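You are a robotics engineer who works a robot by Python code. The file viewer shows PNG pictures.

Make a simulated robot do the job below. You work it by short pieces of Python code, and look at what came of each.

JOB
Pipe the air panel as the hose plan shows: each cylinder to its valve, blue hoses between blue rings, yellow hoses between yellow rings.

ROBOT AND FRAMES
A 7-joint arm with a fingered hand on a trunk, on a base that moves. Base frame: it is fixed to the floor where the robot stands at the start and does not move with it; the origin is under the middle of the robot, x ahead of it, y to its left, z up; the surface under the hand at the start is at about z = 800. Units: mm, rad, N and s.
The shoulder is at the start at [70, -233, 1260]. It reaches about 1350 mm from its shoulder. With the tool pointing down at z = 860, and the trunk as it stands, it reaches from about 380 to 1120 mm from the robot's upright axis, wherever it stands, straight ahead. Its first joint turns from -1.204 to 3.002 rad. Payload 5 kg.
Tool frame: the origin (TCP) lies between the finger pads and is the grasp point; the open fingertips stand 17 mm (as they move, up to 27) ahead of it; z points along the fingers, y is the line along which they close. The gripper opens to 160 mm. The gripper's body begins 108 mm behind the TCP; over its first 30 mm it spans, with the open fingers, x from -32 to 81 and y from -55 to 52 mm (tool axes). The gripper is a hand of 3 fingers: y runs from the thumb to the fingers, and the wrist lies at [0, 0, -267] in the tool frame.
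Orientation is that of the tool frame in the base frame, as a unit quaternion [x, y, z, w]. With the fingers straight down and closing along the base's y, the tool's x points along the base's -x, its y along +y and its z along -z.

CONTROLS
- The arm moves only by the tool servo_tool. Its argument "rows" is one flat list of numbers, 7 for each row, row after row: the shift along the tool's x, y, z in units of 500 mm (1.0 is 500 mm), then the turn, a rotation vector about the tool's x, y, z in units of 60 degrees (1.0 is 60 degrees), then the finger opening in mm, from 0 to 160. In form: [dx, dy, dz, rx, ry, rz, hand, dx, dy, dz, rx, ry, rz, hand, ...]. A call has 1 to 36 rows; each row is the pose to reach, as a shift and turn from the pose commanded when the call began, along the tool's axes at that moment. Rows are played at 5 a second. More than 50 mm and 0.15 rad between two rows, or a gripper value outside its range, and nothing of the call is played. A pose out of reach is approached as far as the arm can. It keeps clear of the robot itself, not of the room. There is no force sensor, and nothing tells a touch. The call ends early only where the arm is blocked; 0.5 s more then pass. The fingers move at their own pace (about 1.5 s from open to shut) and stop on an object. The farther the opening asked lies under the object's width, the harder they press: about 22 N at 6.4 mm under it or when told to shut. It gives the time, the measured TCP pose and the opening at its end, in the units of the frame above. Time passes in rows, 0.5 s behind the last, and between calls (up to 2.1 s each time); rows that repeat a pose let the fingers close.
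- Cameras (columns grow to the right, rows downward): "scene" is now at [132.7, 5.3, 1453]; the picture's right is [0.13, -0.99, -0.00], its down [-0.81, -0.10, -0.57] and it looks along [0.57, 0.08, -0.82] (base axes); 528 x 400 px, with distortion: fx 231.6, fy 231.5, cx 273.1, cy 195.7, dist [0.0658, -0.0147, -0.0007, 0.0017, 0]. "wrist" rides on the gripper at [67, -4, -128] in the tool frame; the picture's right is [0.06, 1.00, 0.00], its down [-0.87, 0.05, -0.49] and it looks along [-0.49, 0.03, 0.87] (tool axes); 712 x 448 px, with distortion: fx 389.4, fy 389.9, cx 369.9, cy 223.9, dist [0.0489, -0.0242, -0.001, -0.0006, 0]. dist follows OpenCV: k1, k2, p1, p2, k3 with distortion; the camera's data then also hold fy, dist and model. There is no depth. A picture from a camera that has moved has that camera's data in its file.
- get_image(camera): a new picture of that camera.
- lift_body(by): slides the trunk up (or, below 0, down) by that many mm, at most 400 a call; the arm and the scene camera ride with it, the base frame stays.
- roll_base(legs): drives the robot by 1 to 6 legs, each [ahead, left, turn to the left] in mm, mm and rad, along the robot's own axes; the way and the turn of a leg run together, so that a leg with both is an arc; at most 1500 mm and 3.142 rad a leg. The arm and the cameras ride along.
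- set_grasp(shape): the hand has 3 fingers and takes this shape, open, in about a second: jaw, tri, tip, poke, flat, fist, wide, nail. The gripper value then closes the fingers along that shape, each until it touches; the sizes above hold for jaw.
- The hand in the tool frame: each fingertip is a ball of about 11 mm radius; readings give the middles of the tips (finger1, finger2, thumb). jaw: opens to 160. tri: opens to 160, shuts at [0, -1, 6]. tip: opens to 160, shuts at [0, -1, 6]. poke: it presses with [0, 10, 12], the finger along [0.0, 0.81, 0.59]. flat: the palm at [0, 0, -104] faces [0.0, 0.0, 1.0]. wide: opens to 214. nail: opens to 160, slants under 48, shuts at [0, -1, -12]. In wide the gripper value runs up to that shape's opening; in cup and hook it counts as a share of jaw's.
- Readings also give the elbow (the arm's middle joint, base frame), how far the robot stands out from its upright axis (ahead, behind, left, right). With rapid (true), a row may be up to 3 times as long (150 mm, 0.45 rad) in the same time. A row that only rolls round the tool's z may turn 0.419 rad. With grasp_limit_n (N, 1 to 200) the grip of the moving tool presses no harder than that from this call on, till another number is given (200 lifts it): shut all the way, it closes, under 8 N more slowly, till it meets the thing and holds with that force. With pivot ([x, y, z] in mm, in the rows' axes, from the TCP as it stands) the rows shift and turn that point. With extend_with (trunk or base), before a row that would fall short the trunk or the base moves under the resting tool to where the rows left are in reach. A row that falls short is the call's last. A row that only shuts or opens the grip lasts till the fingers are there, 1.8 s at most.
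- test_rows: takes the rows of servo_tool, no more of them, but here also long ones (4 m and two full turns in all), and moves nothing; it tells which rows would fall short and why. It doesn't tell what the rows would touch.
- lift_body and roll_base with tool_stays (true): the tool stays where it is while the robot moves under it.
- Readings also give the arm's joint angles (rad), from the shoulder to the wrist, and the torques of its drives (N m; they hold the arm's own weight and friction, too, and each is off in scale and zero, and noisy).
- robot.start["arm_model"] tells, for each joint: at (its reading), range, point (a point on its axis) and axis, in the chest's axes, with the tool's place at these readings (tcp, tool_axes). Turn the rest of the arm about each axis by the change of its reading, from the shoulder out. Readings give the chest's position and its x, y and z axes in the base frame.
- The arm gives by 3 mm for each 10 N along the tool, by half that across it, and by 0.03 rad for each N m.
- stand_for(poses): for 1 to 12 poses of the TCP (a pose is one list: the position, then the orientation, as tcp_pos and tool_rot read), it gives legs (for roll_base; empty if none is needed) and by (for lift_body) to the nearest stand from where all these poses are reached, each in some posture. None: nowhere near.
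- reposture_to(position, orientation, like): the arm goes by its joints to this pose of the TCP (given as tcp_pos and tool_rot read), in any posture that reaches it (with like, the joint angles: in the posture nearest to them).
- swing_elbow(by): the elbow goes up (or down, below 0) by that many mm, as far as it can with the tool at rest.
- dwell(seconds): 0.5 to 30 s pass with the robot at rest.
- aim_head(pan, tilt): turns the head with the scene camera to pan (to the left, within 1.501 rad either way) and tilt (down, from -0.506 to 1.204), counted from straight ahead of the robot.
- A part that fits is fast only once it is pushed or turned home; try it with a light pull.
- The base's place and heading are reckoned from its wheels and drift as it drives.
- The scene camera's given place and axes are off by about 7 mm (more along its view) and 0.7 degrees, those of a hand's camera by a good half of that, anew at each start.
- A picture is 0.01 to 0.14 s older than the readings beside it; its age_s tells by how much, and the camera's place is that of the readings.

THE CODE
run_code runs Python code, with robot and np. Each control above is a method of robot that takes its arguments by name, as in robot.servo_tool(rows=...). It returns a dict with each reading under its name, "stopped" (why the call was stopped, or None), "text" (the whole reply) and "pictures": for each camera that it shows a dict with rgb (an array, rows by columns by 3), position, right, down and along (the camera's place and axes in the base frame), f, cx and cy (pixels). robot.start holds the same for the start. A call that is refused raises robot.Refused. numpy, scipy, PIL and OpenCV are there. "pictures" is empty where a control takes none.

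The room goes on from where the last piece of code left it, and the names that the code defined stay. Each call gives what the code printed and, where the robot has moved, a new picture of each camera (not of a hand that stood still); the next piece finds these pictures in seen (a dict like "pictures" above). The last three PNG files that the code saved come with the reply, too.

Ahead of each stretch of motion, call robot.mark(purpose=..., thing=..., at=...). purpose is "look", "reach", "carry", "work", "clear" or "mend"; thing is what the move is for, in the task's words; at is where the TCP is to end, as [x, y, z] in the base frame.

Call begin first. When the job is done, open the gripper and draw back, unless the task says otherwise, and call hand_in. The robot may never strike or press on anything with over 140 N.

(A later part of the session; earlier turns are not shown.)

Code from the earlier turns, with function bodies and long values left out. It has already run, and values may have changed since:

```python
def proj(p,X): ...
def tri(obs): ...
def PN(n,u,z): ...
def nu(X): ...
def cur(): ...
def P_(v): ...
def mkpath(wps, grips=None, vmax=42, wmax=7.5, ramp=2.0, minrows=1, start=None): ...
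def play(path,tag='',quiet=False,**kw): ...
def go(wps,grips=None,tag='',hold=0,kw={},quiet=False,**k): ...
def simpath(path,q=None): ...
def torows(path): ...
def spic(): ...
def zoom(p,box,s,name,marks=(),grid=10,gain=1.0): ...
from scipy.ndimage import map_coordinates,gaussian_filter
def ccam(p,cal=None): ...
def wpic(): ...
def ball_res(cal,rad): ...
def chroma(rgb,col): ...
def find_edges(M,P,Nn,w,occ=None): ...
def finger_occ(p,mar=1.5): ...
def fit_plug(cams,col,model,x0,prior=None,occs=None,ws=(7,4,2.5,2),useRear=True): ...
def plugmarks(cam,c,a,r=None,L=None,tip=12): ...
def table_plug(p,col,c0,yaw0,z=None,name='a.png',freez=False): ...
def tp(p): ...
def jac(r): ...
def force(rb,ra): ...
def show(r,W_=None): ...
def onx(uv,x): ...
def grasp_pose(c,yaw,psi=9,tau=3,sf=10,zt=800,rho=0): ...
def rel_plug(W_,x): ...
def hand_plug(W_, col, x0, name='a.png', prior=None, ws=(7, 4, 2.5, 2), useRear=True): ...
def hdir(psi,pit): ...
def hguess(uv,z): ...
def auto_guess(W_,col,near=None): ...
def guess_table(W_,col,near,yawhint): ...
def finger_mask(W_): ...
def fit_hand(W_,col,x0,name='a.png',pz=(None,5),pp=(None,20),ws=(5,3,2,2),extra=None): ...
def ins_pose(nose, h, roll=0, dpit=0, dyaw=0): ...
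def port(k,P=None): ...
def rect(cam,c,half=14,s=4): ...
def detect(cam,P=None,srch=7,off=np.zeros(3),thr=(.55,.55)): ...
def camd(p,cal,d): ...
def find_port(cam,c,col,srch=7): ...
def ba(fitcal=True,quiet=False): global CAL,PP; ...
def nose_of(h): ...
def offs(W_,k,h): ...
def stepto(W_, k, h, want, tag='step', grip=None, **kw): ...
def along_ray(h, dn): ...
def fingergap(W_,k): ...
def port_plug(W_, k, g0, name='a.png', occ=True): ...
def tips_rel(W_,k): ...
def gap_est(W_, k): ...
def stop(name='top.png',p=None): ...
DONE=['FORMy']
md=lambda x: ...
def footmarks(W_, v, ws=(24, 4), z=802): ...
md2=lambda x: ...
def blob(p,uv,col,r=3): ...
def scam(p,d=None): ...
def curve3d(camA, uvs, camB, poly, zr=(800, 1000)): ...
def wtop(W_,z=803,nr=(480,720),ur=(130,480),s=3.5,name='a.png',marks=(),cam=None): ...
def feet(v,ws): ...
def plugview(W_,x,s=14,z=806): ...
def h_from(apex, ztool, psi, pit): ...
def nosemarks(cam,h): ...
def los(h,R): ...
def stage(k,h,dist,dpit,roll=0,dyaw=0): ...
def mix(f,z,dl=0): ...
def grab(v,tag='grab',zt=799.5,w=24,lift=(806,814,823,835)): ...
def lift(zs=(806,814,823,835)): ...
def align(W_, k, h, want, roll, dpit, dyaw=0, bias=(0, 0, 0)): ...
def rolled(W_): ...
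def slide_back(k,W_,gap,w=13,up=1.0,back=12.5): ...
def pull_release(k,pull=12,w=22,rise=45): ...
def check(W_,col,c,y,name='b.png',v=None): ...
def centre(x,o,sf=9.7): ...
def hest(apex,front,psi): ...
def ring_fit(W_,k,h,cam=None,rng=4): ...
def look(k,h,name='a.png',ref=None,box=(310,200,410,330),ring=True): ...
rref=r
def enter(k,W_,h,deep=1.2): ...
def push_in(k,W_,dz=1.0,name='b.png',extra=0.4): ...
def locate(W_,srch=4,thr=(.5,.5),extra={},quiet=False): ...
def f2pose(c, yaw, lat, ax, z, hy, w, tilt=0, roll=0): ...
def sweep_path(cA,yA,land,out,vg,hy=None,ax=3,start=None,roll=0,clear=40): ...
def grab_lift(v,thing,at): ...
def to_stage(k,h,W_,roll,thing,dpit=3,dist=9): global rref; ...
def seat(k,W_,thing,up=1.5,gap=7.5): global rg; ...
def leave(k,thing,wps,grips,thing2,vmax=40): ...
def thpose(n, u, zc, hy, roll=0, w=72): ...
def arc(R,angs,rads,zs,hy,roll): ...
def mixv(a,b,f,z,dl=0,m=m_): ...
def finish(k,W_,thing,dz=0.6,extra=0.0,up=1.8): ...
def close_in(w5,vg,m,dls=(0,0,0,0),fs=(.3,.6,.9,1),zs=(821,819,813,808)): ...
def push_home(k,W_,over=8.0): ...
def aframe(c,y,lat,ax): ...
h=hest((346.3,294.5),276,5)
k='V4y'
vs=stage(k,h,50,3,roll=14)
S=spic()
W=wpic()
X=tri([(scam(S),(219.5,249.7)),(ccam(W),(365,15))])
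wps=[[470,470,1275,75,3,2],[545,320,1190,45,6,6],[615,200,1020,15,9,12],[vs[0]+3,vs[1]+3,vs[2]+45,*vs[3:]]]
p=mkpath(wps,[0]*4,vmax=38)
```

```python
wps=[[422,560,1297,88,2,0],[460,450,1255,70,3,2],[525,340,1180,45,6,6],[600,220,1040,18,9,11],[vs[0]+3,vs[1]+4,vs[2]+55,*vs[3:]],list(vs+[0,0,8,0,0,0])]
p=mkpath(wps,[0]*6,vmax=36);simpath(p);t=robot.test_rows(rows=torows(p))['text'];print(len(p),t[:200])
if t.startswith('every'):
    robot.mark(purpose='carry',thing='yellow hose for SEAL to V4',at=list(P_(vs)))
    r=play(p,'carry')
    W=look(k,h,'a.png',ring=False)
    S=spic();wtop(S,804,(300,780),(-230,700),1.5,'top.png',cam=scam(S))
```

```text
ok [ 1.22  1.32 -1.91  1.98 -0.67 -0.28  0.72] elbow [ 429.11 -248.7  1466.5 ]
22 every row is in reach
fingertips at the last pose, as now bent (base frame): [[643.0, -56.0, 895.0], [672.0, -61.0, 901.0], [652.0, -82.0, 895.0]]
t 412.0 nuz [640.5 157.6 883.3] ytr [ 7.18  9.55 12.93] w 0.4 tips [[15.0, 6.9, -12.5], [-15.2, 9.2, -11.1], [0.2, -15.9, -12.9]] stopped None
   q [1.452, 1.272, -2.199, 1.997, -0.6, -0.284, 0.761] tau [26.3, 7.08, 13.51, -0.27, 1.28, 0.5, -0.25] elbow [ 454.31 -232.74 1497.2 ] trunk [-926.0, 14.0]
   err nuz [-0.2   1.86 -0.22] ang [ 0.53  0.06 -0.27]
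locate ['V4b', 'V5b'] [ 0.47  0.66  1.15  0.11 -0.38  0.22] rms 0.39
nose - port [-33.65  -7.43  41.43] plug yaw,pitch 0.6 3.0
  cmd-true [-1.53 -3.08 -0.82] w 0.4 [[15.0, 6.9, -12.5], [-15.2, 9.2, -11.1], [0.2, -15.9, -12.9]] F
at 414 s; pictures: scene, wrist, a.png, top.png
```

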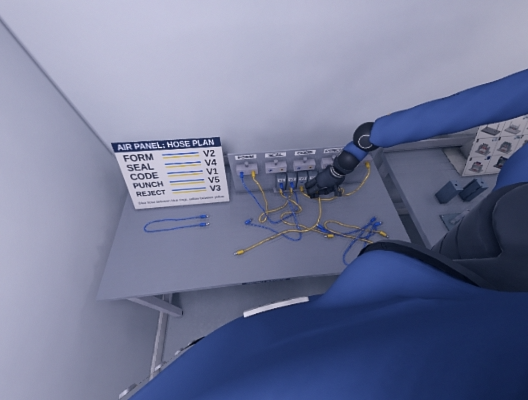

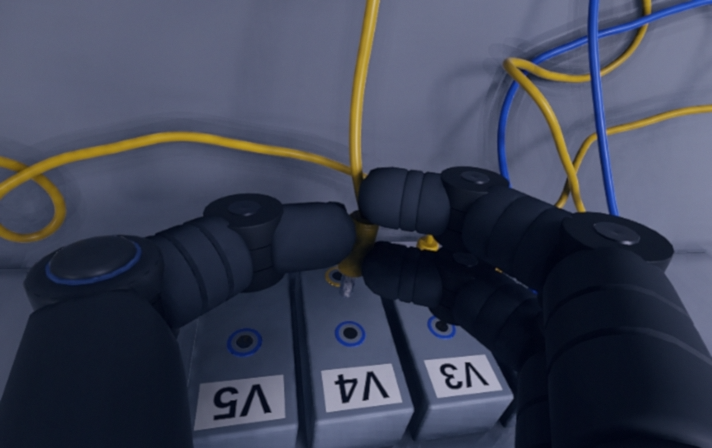

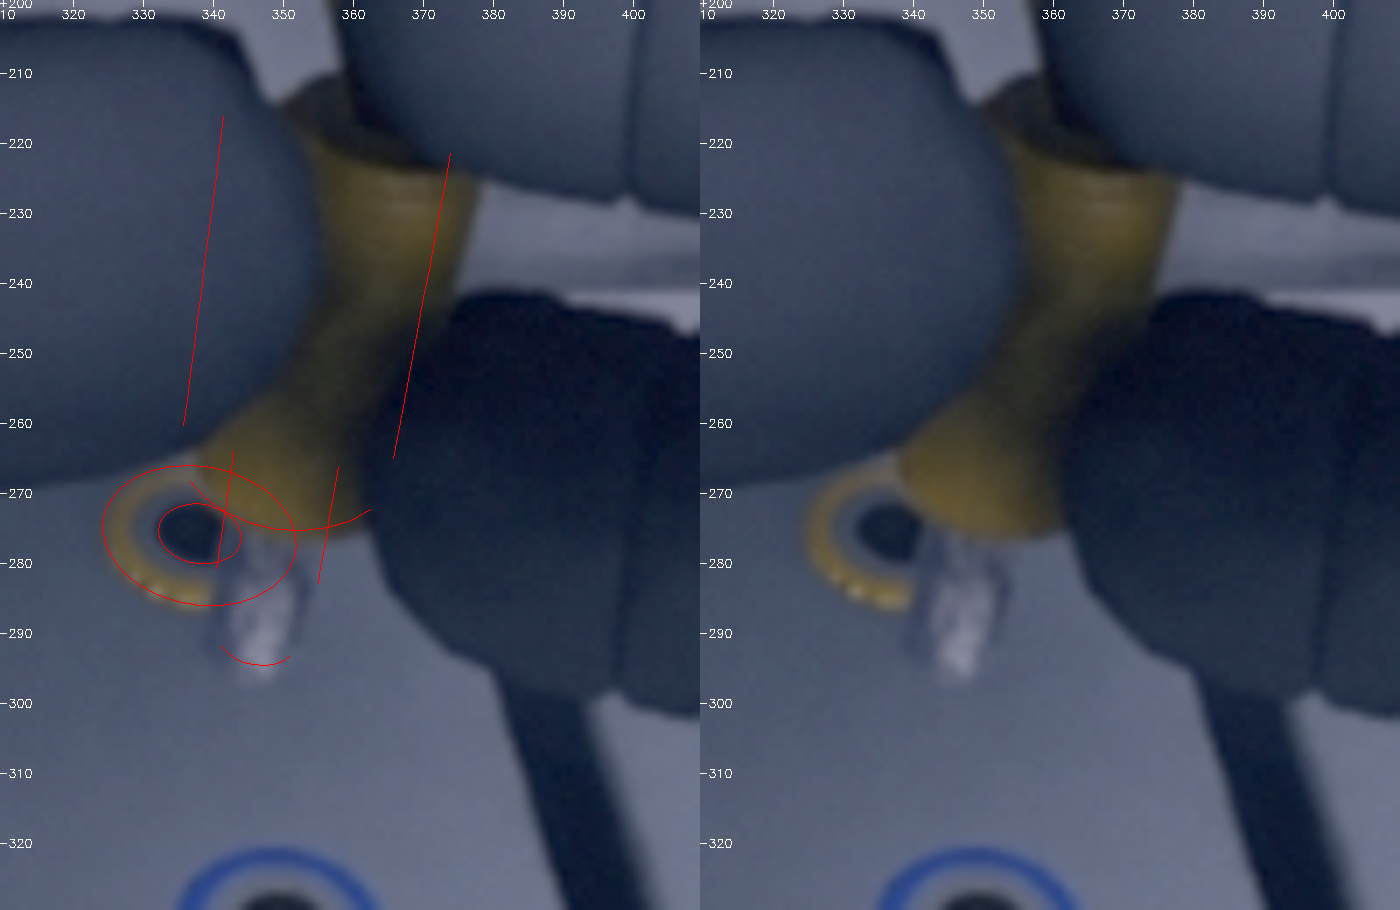

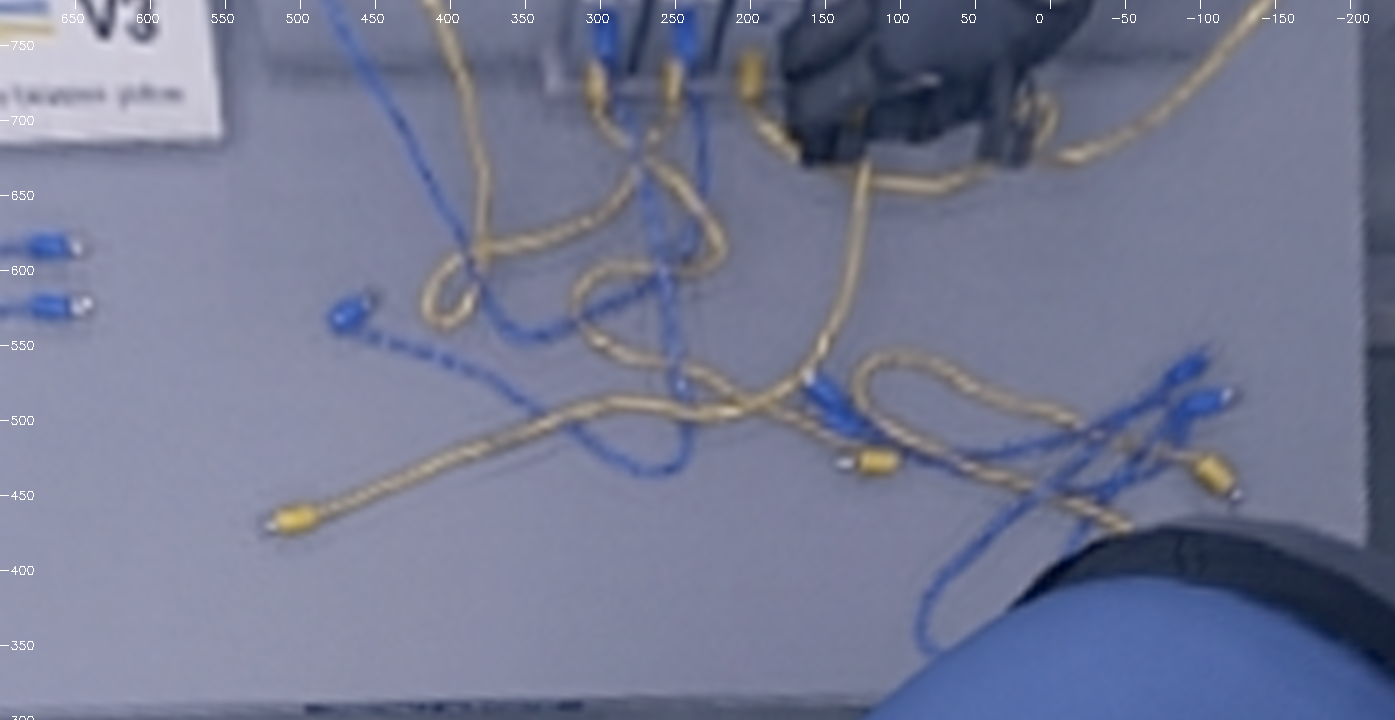

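```python
h=hest((346.2,297),276.5,7);print(h)
W=to_stage(k,h,W,14,'yellow hose for SEAL to V4',dpit=3)
```

```text
[-7.26 -3.46 -5.71  7.    2.  ]
locate ['V4b', 'V5b'] [ 0.32  0.22 -0.32  0.85 -0.21 -0.47] rms 0.38
  ring shift [0. 0.] score 43.1 n 35
nose - port [-3.87 -1.48  8.39] plug yaw,pitch 0.4 3.2
  cmd-true [-2.81 -1.76 -2.63] w 0.4 [[15.0, 6.9, -12.5], [-15.2, 9.2, -11.1], [0.2, -15.9, -12.9]] F
at 417 s; pictures: scene, wrist, a.png
```

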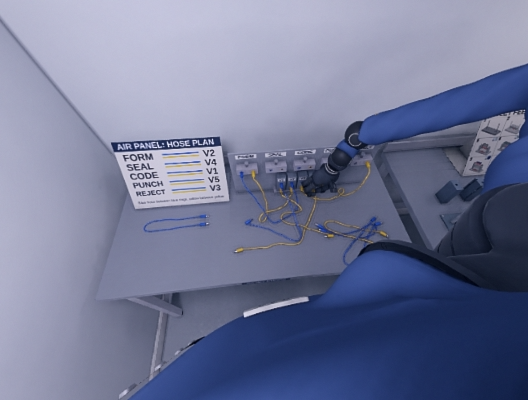

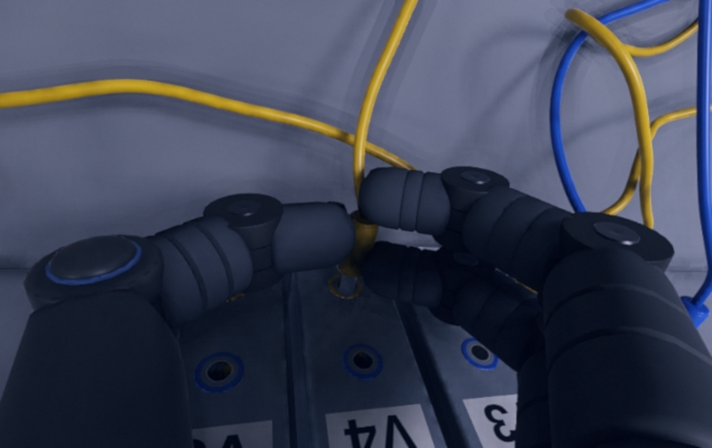

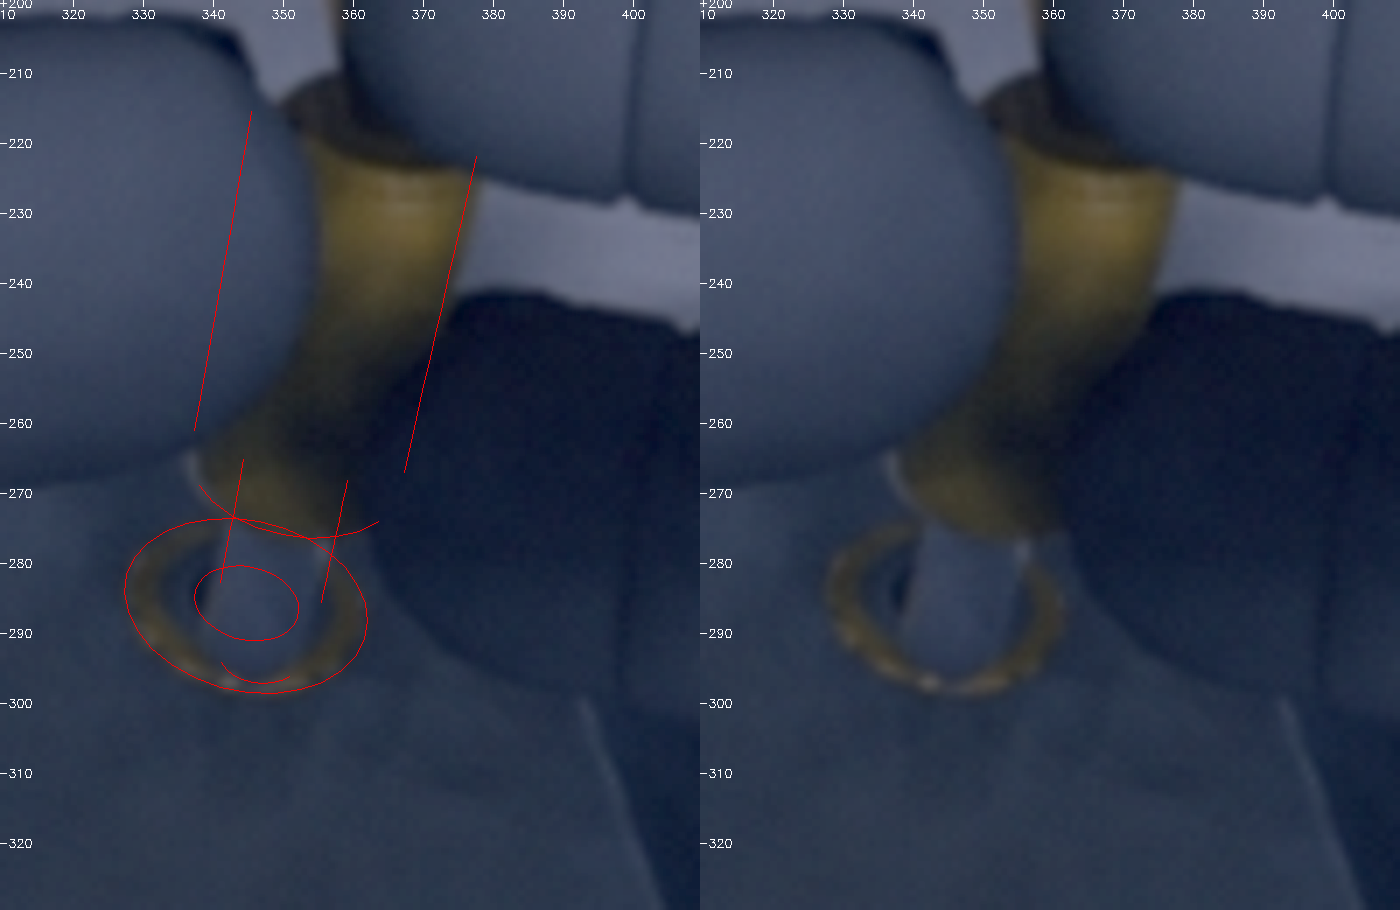

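```python
h=hest((345.5,296.8),276.5,7)
W=enter(k,W,h,deep=0.8)
```

```text
locate ['V4b', 'V5b'] [ 1.49 -1.23 -0.02 -0.12 -0.13 -0.2 ] rms 0.62
  ring shift [-0.2 -0.2] score 48.0 n 55
nose - port [ 1.02 -0.68 -0.85] plug yaw,pitch 0.4 2.9
  cmd-true [-2.28 -0.94 -2.34] w 0.4 [[15.0, 6.9, -12.5], [-15.2, 9.2, -11.1], [0.2, -15.9, -12.9]] F [-0.5   3.16 -4.08]
  tips to face [39.0, 9.5, 19.9]
at 422 s; pictures: scene, wrist, a.png
```

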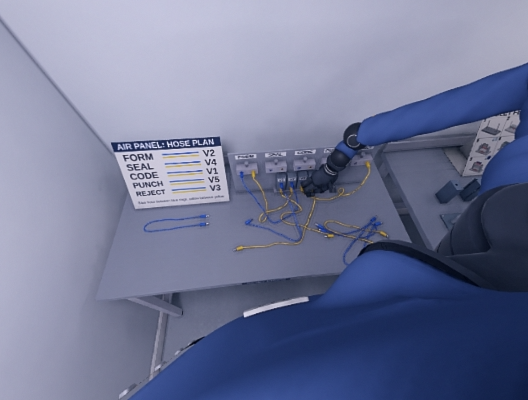

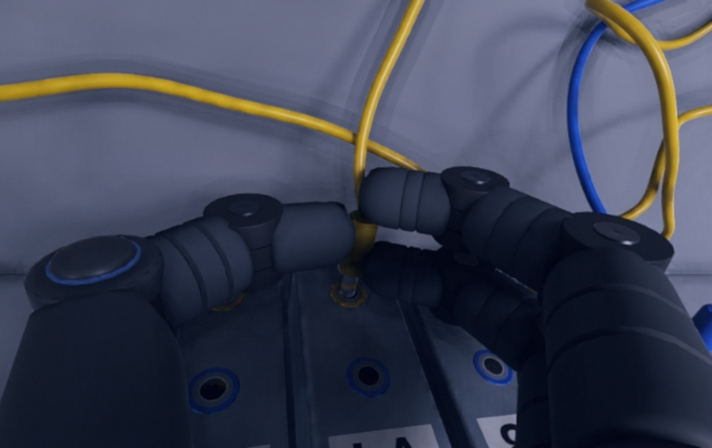

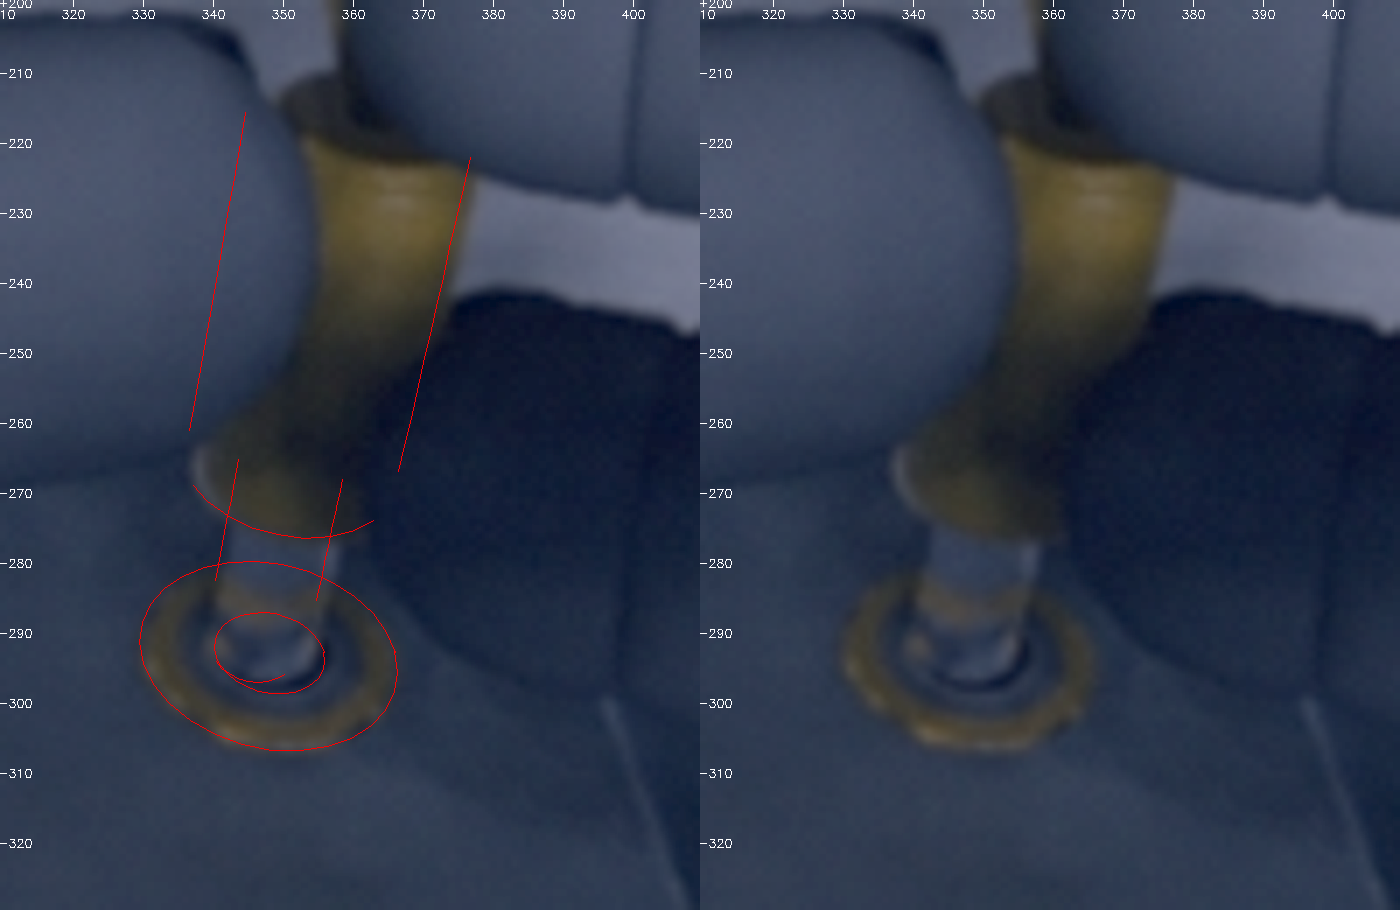

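```python
def push_in(k,W_,dz=1.0,name='b.png',extra=0.4,du=0):
    o=tips_rel(W_,k);ey,ez=rolled(W_);v=cur();d=-o[1,0]-10.2+extra+1.5;v1=v.copy();v1[:3]+=np.array([min(1.5,d*.2),du,0])+ez*dz;v[:3]+=np.array([d,du,0])+ez*dz;print('push in',round(d,1))
    p=np.vstack([np.r_[v1,0],mkpath([v],[0],vmax=4,ramp=1,start=v1)]);play(p,'push',True)
    W_=look(k,h,name,rref);g=gap_est(W_,k);print('gap',g);tips_rel(W_,k);return W_,g
def finish(k,W_,thing,dz=0.6,extra=0.0,up=1.8,du=0):
    W_,g=push_in(k,W_,dz=dz,name='c.png',extra=extra,du=du);o=tips_rel(W_,k)
    q=proj(W_['cam'],PN(*port(k)));M=chroma(W_['rgb'],k[-1]);col=M[255:300,int(q[0])-3:int(q[0])+2].mean(1);front=255+np.gradient(gaussian_filter(col,1))[:int(q[1])+4-255].argmin()
    print('hole px',q.round(1),'sleeve front',front)
    if o[1,0]>-12 and front>q[1]-9: return seat(k,W_,thing,up=up)
    print('NOT seating');return W_
W=finish(k,W,'yellow hose for SEAL at V4',dz=1.0,extra=0.3,du=0.8)
```

```text
tips rel port [[-49.1, 4.5, 4.2], [-19.6, 11.0, 6.9], [-31.1, -15.6, 1.2]]
push in 11.2
locate ['V4b', 'V5b'] [-0.49 -0.48  0.8  -0.1  -0.07 -0.09] rms 0.34
  ring shift [-0.6 -0.6] score 31.1 n 13
nose - port [10.62 -0.24  0.18] plug yaw,pitch 0.4 2.7
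  cmd-true [-0.65 -0.79 -2.5 ] w 0.3 [[15.0, 6.9, -12.5], [-14.8, 10.2, -11.0], [0.2, -15.9, -12.9]] F [-6.76  1.33 -3.23]
gap -1.4
  tips rel port [[-39.5, 5.0, 5.4], [-10.5, 12.3, 8.1], [-21.5, -15.2, 2.3]]
  tips rel port [[-39.5, 5.0, 5.4], [-10.5, 12.3, 8.1], [-21.5, -15.2, 2.3]]
hole px [351.  273.6] sleeve front 270
  tips rel port [[-39.5, 5.0, 5.4], [-10.5, 12.3, 8.1], [-21.5, -15.2, 2.3]]
slide -23.2 -0.8 -3.9
locate ['V3b', 'V4b', 'V5b'] [ 0.96 -0.29 -0.04 -1.28  0.21  0.16] rms 0.65
nose - port [-11.36  -0.02  -3.6 ] plug yaw,pitch 0.4 2.7
  cmd-true [-1.91 -0.88 -2.71] w 13.6 [[14.9, 18.3, -11.4], [-15.1, 17.7, -12.3], [0.0, -19.1, -12.5]] F [ 0.06  1.95 -3.62]
V4y gap [ 5.15 -2.    6.44  0.05 -0.08] rms 0.75 n 30
  tips rel port [[-63.0, 16.4, 3.1], [-33.5, 19.5, 7.3], [-42.7, -17.9, -2.5]]
  tips rel port [[-63.0, 16.4, 3.1], [-33.5, 19.5, 7.3], [-42.7, -17.9, -2.5]]
push 17.2
locate ['V3b', 'V4b', 'V5b'] [-0.42  0.07  0.55  0.59 -0.25 -0.51] rms 0.3
nose - port [ 0.06  0.32 -3.62] plug yaw,pitch 0.6 2.6
  cmd-true [ 3.91 -1.27 -2.27] w 0.0 [[14.7, 5.3, -12.2], [-15.3, 9.6, -10.7], [1.3, -8.9, -14.6]] F [-14.93   3.12   1.95]
-1.4
  tips rel port [[-49.5, 3.9, 1.0], [-20.5, 12.4, 4.0], [-34.3, -8.5, 1.6]]
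at 430 s; pictures: scene, wrist, c.png, b.png, a.png
```

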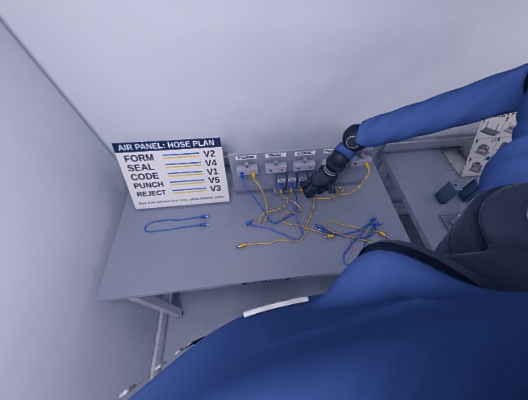

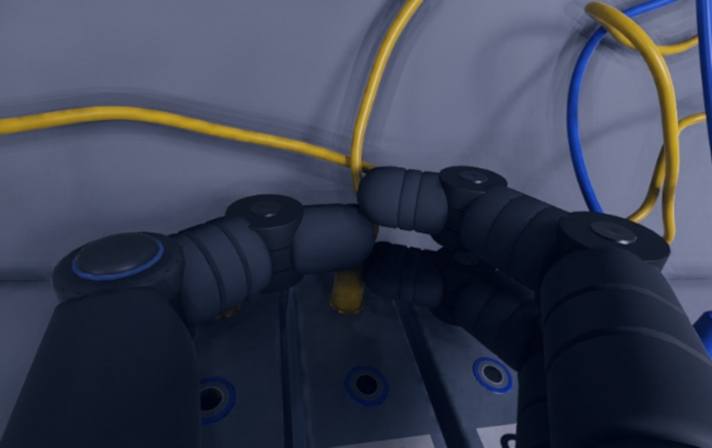

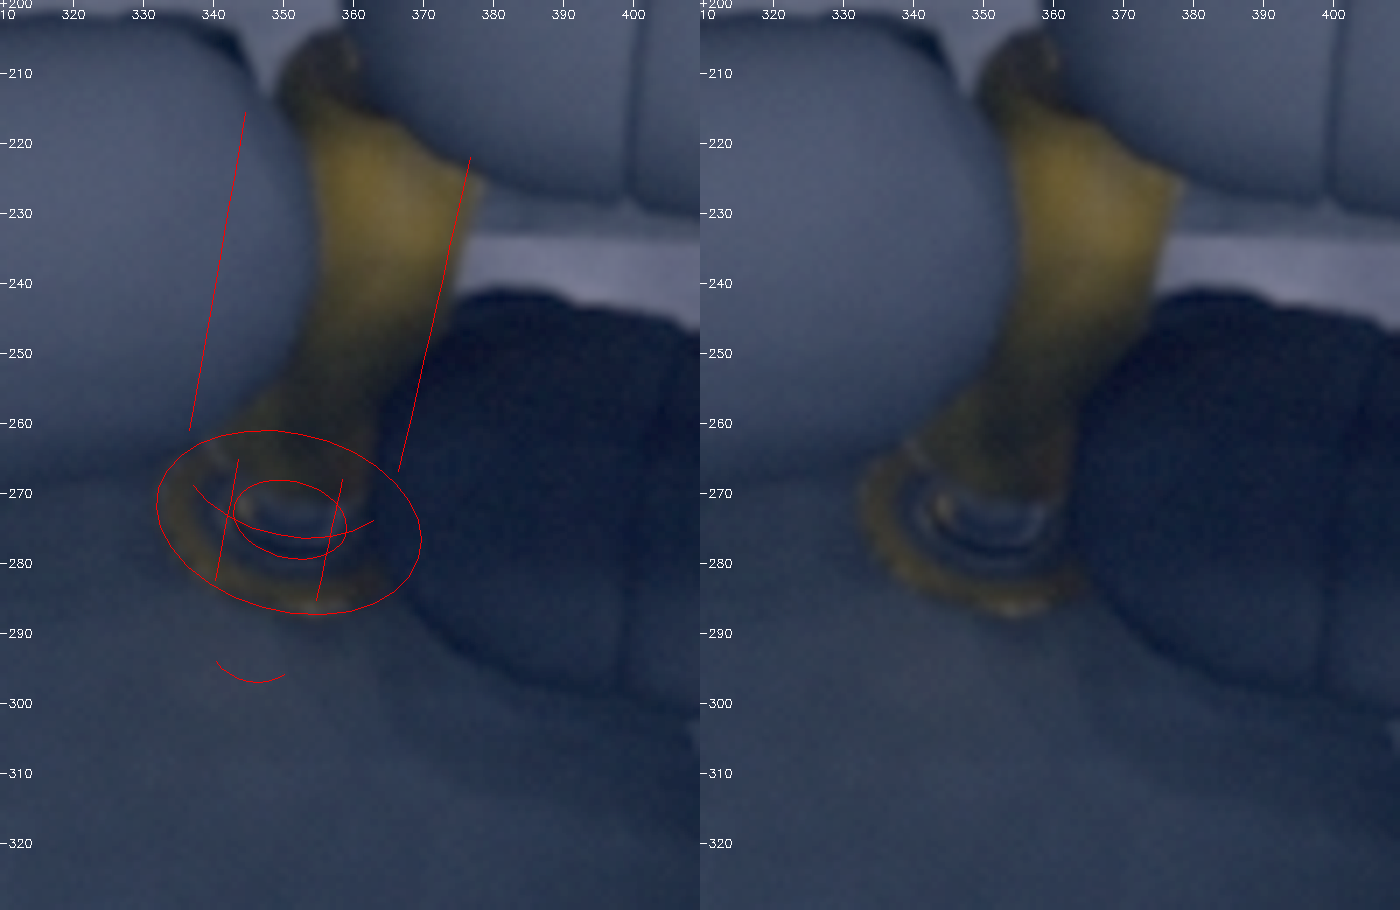

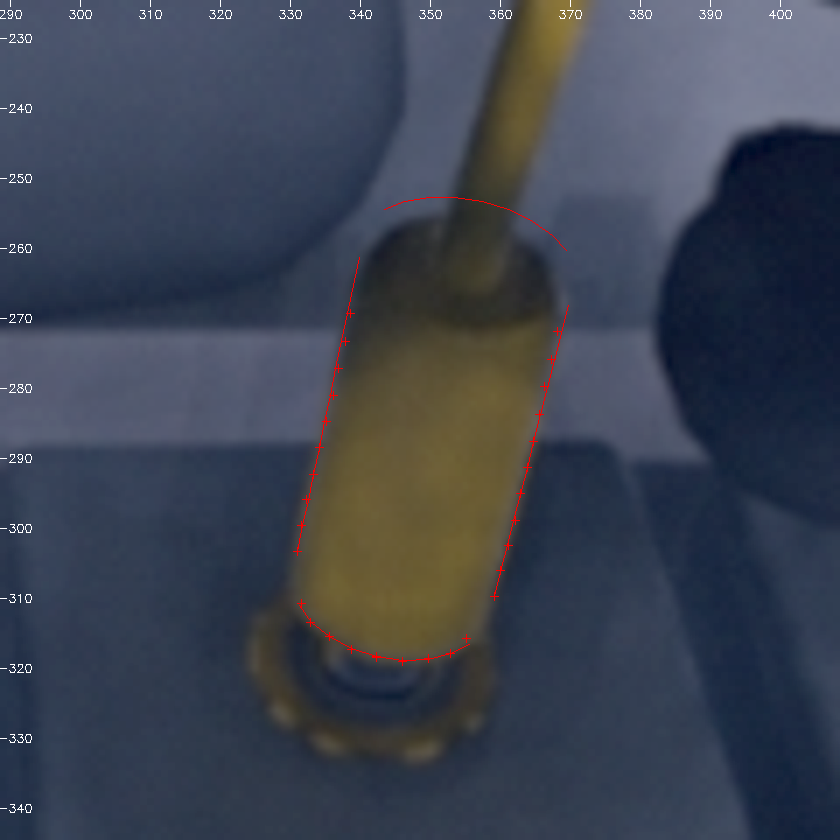

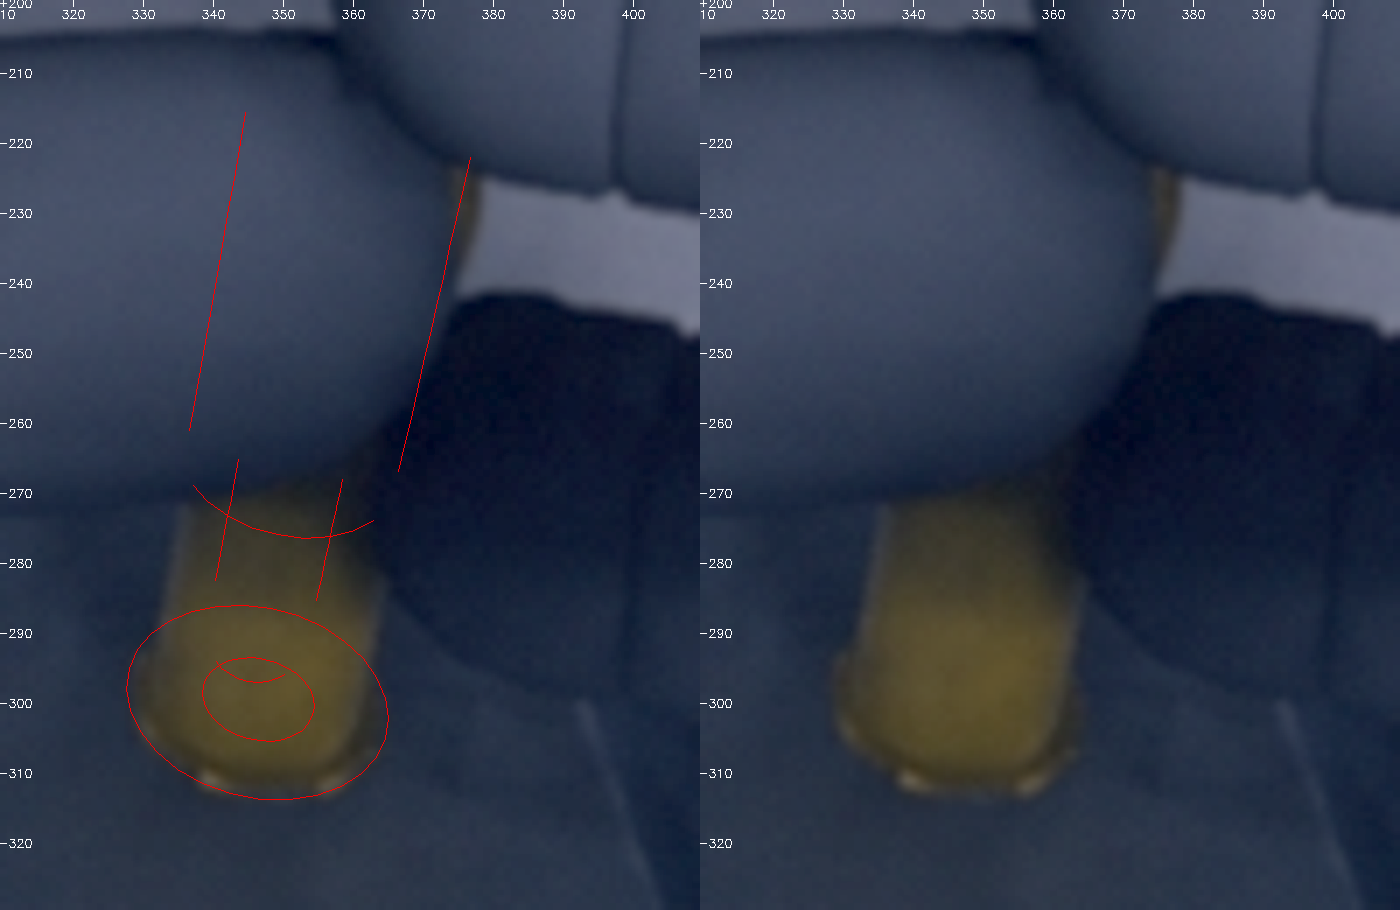

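```python
DONE.append(k);print(DONE)
S=spic();wtop(S,806,(330,620),(300,650),3.5,'top.png',cam=scam(S))
```

```text
['FORMy', 'V2y', 'V1y', 'V3y', 'REJECTy', 'V2b', 'FORMb', 'V1b', 'V4y']
at 430 s; pictures: top.png
```

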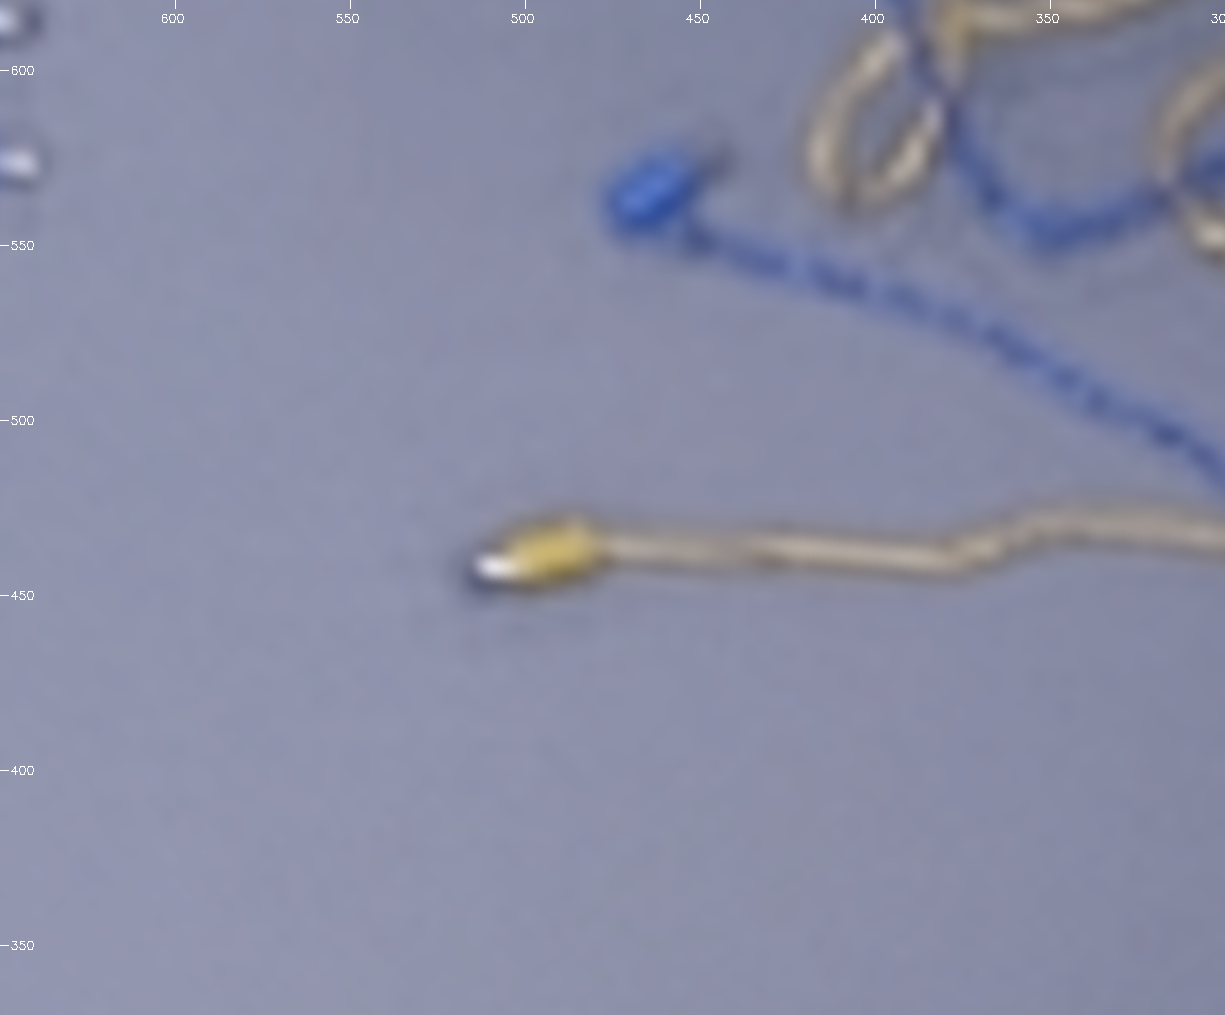

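```python
vg=grasp_pose((462,492),102,8,2,8.5);vl=vg.copy();vl[2]=845
wps=[[585,190,950,25,5,6],[490,360,945,75,2,0],[vl[0],vl[1]-12,885,vl[3]-3,2,0],list(vl)]
r0=leave('V4y','yellow hose for SEAL at V4',wps,[30,36,36,36],'yellow hose for SEAL, second plug')
W=wpic();x=table_plug(W,'y',(462,492),102,name='b.png')
```

```text
17
  ok [ 1.2   0.56 -1.92  2.   -1.15 -0.51 -0.21] elbow [ 620.95   97.18 1350.46]
V4y gap [-1.7   1.98  1.22  0.21  0.05] rms 0.66 n 18
t 437.6 nuz [465.39 484.39 844.8 ] ytr [110.17   1.7   -0.42] w 35.2 tips [[15.2, 29.0, -12.2], [-15.0, 28.3, -11.5], [-0.3, -29.7, -12.4]] stopped None
   q [1.361, 0.482, -2.15, 2.03, -0.986, -0.459, -0.129] tau [40.19, 1.53, 14.67, 0.99, 0.41, 0.46, -0.55] elbow [ 649.85  145.93 1413.5 ] trunk [-932.0, 8.0]
   err nuz [ 0.71  1.12 -0.2 ] ang [ 0.17 -0.28 -0.14]
plug [466.28 492.92 103.94 805.63  -0.22] rms 0.58 n 37
at 438 s; pictures: scene, wrist, a.png, b.png
```

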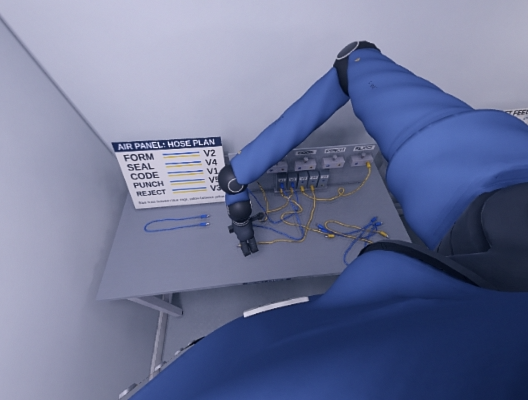

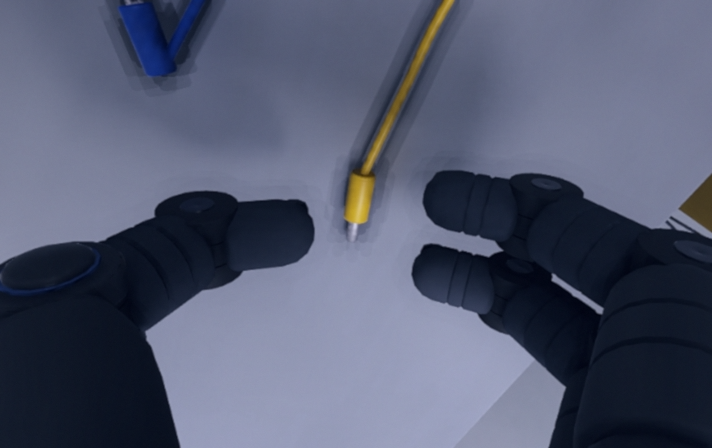

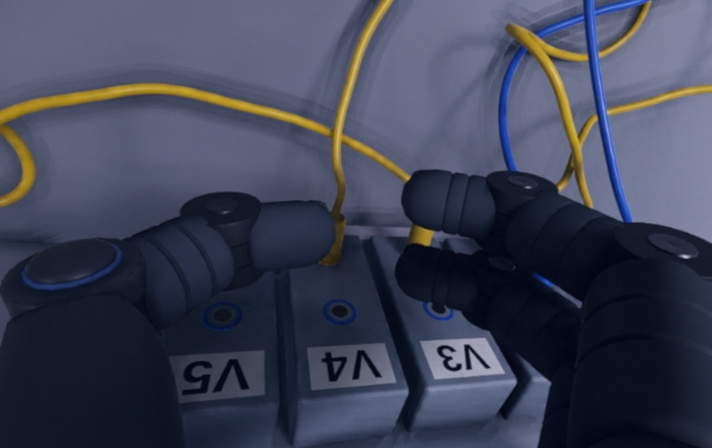

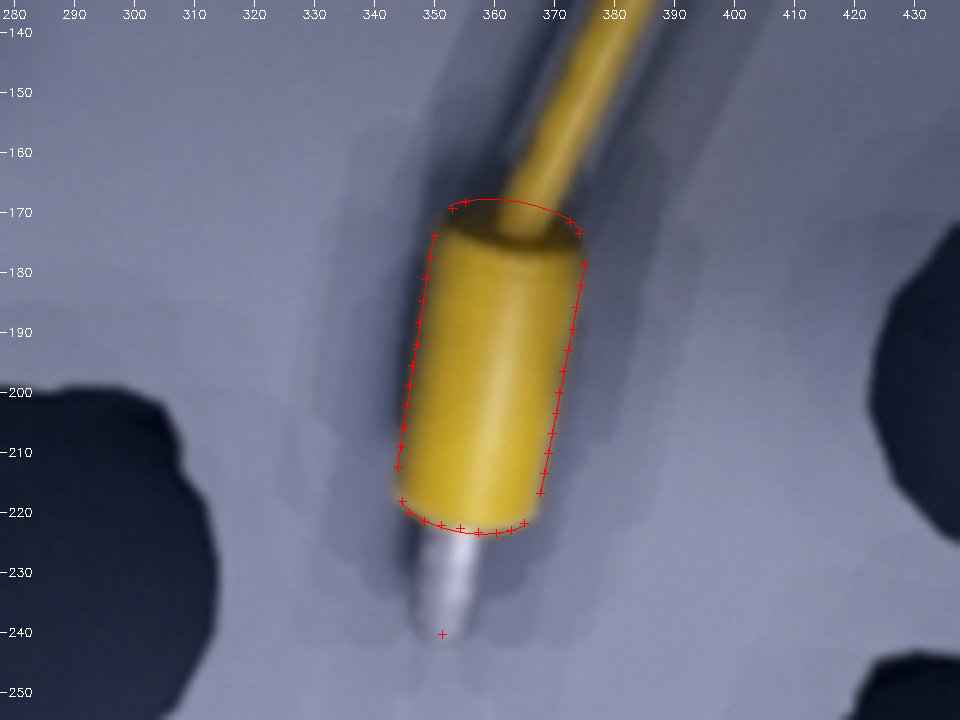

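```python
def sink(x,psi=8,thing='',vmax=16):
    vg=grasp_pose(x[:2],x[2],psi,2,9.3);v0=cur();off=v0[:3]-tp(W)[:3];v1=vg.copy();v1[2]=805;v1[:2]+=off[:2]*.7
    vm=v1.copy();vm[2]=max(816,805+(v0[2]-805)*.35)
    robot.mark(purpose='reach',thing=thing,at=list(P_(vg)))
    go([vm,v1],[26,24],'sink',vmax=vmax,wmax=5,ramp=1.2,quiet=True)
sink(x,7,'yellow hose for SEAL, second plug')
W=wpic();x2,o=check(W,'y',x[:2],x[2],name=None)
print(centre(x2,o,10.3)-cur())
```

```text
plug [465.4  494.74 103.92 804.16  -1.07] rms 1.16 n 37
s,lat,z of f1,f2,thumb [[43.1, 18.9, 15.6], [13.3, 22.4, 16.7], [23.1, -27.6, 18.3]] hand [470.4 482.  804.4 111.    1.8  -0.1]
[-2.37  2.46  0.    0.    0.    0.  ]
at 439 s; pictures: scene, wrist
```

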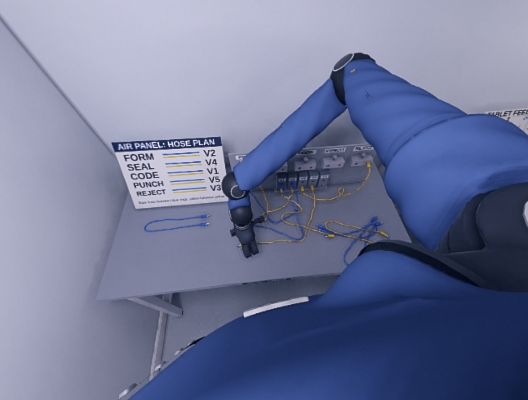

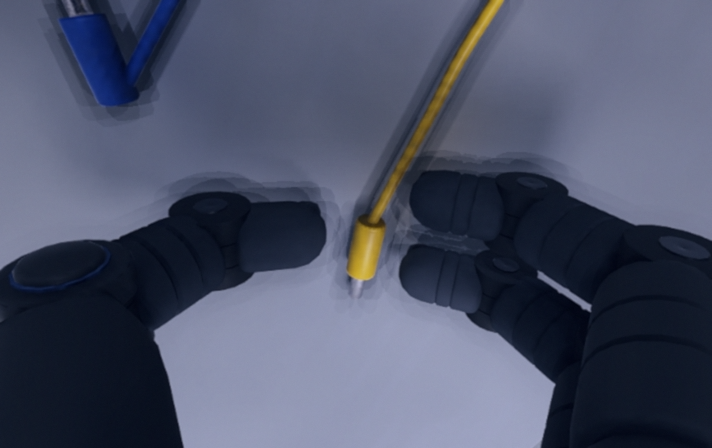

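```python
W=grab_lift(centre(x2,o,10.5),'yellow hose to SEAL',PN(*port('SEALy')))
```

```text
closed 1.0 [[14.9, 7.0, -12.8], [-14.9, 10.9, -11.9], [0.8, -15.8, -13.4]] [467.64 484.01 800.1 ]
0.6 [[14.9, 7.0, -12.8], [-14.9, 10.9, -11.9], [0.8, -15.8, -13.4]]
at 443 s; pictures: scene, wrist, a.png
```

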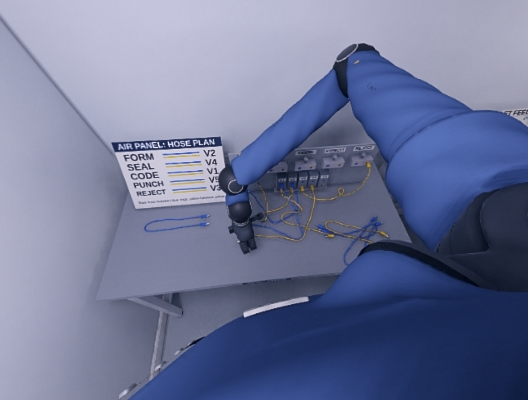

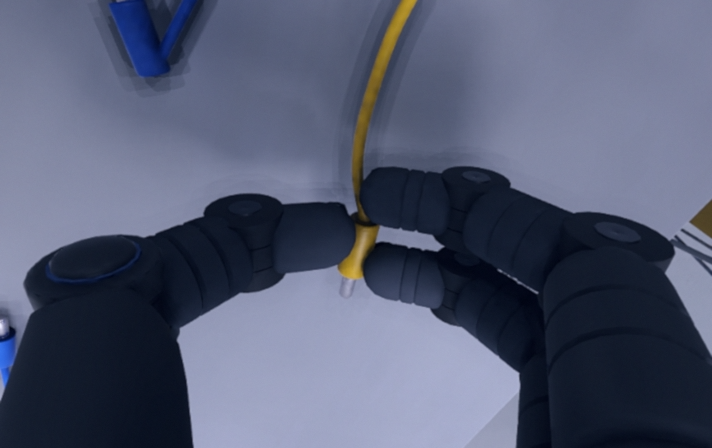

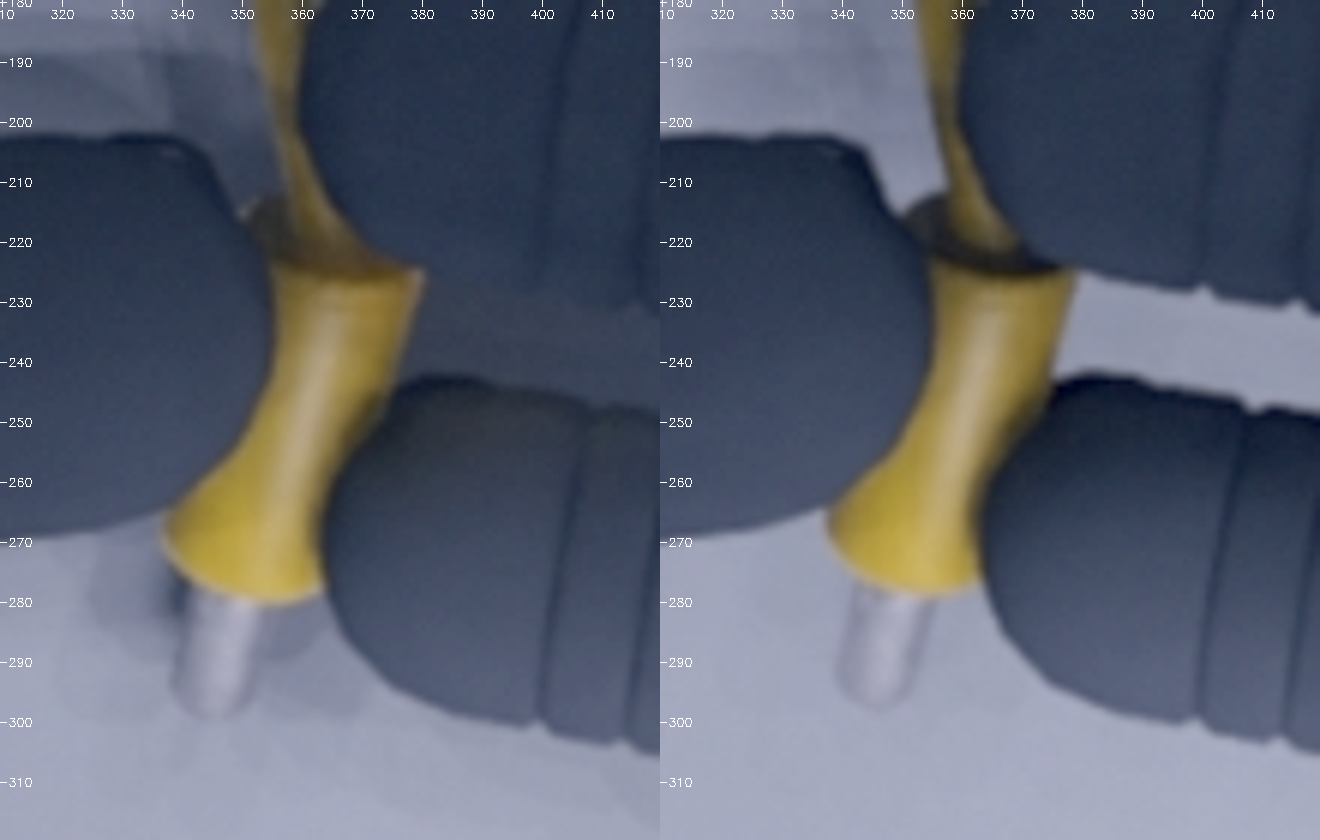

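```python
h=hest((345.7,298.5),278.7,7.5);k='SEALy';vs=stage(k,h,50,3,roll=0);print(h,vs)
wps=[[475,455,920,90,3,0],[545,360,1020,40,5,0],list(vs+[-14,6,12,4,0,0]),list(vs)]
p=mkpath(wps,[0]*4,vmax=38);simpath(p);t=robot.test_rows(rows=torows(p))['text'];print(len(p),t[:100])
if t.startswith('every'):
    robot.mark(purpose='carry',thing='yellow hose to SEAL',at=list(P_(vs)))
    r=play(p,'carry')
    W=look(k,h,'a.png',ring=False)
```

```text
[-8.54 -3.41 -5.66  7.5   3.12] [ 637.92  304.02 1014.77    8.28    6.07   -0.8 ]
  ok [ 1.52  0.96 -1.92  2.12 -1.24 -0.33  1.31] elbow [ 578.77  -99.36 1510.45]
16 every row is in reach
fingertips at the last pose, as now bent (base frame): [[689.0, 88.0, 1027.0],
t 446.2 nuz [ 640.08  304.75 1015.4 ] ytr [ 8.8   6.2  -1.05] w 0.6 tips [[14.9, 7.0, -12.8], [-14.9, 10.9, -11.9], [0.8, -15.8, -13.4]] stopped None
   q [1.574, 0.934, -2.007, 2.124, -1.19, -0.337, 1.325] tau [36.86, 3.54, 15.46, -1.73, 0.37, 0.03, -0.31] elbow [ 587.89  -85.1  1538.7 ] trunk [-932.0, 8.0]
   err nuz [2.16 0.73 0.63] ang [ 0.51  0.13 -0.25]
locate ['V3b', 'V4b', 'V5y', 'V5b'] [ 0.51 -0.41  0.85 -0.76 -0.37  0.1 ] rms 0.34
nose - port [-32.31  -2.61  36.98] plug yaw,pitch 0.6 3.1
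  cmd-true [-2.09 -0.62 -1.88] w 0.6 [[14.9, 7.0, -12.8], [-14.9, 10.9, -11.9], [0.8, -15.8, -13.4]] F
at 446 s; pictures: scene, wrist, a.png
```

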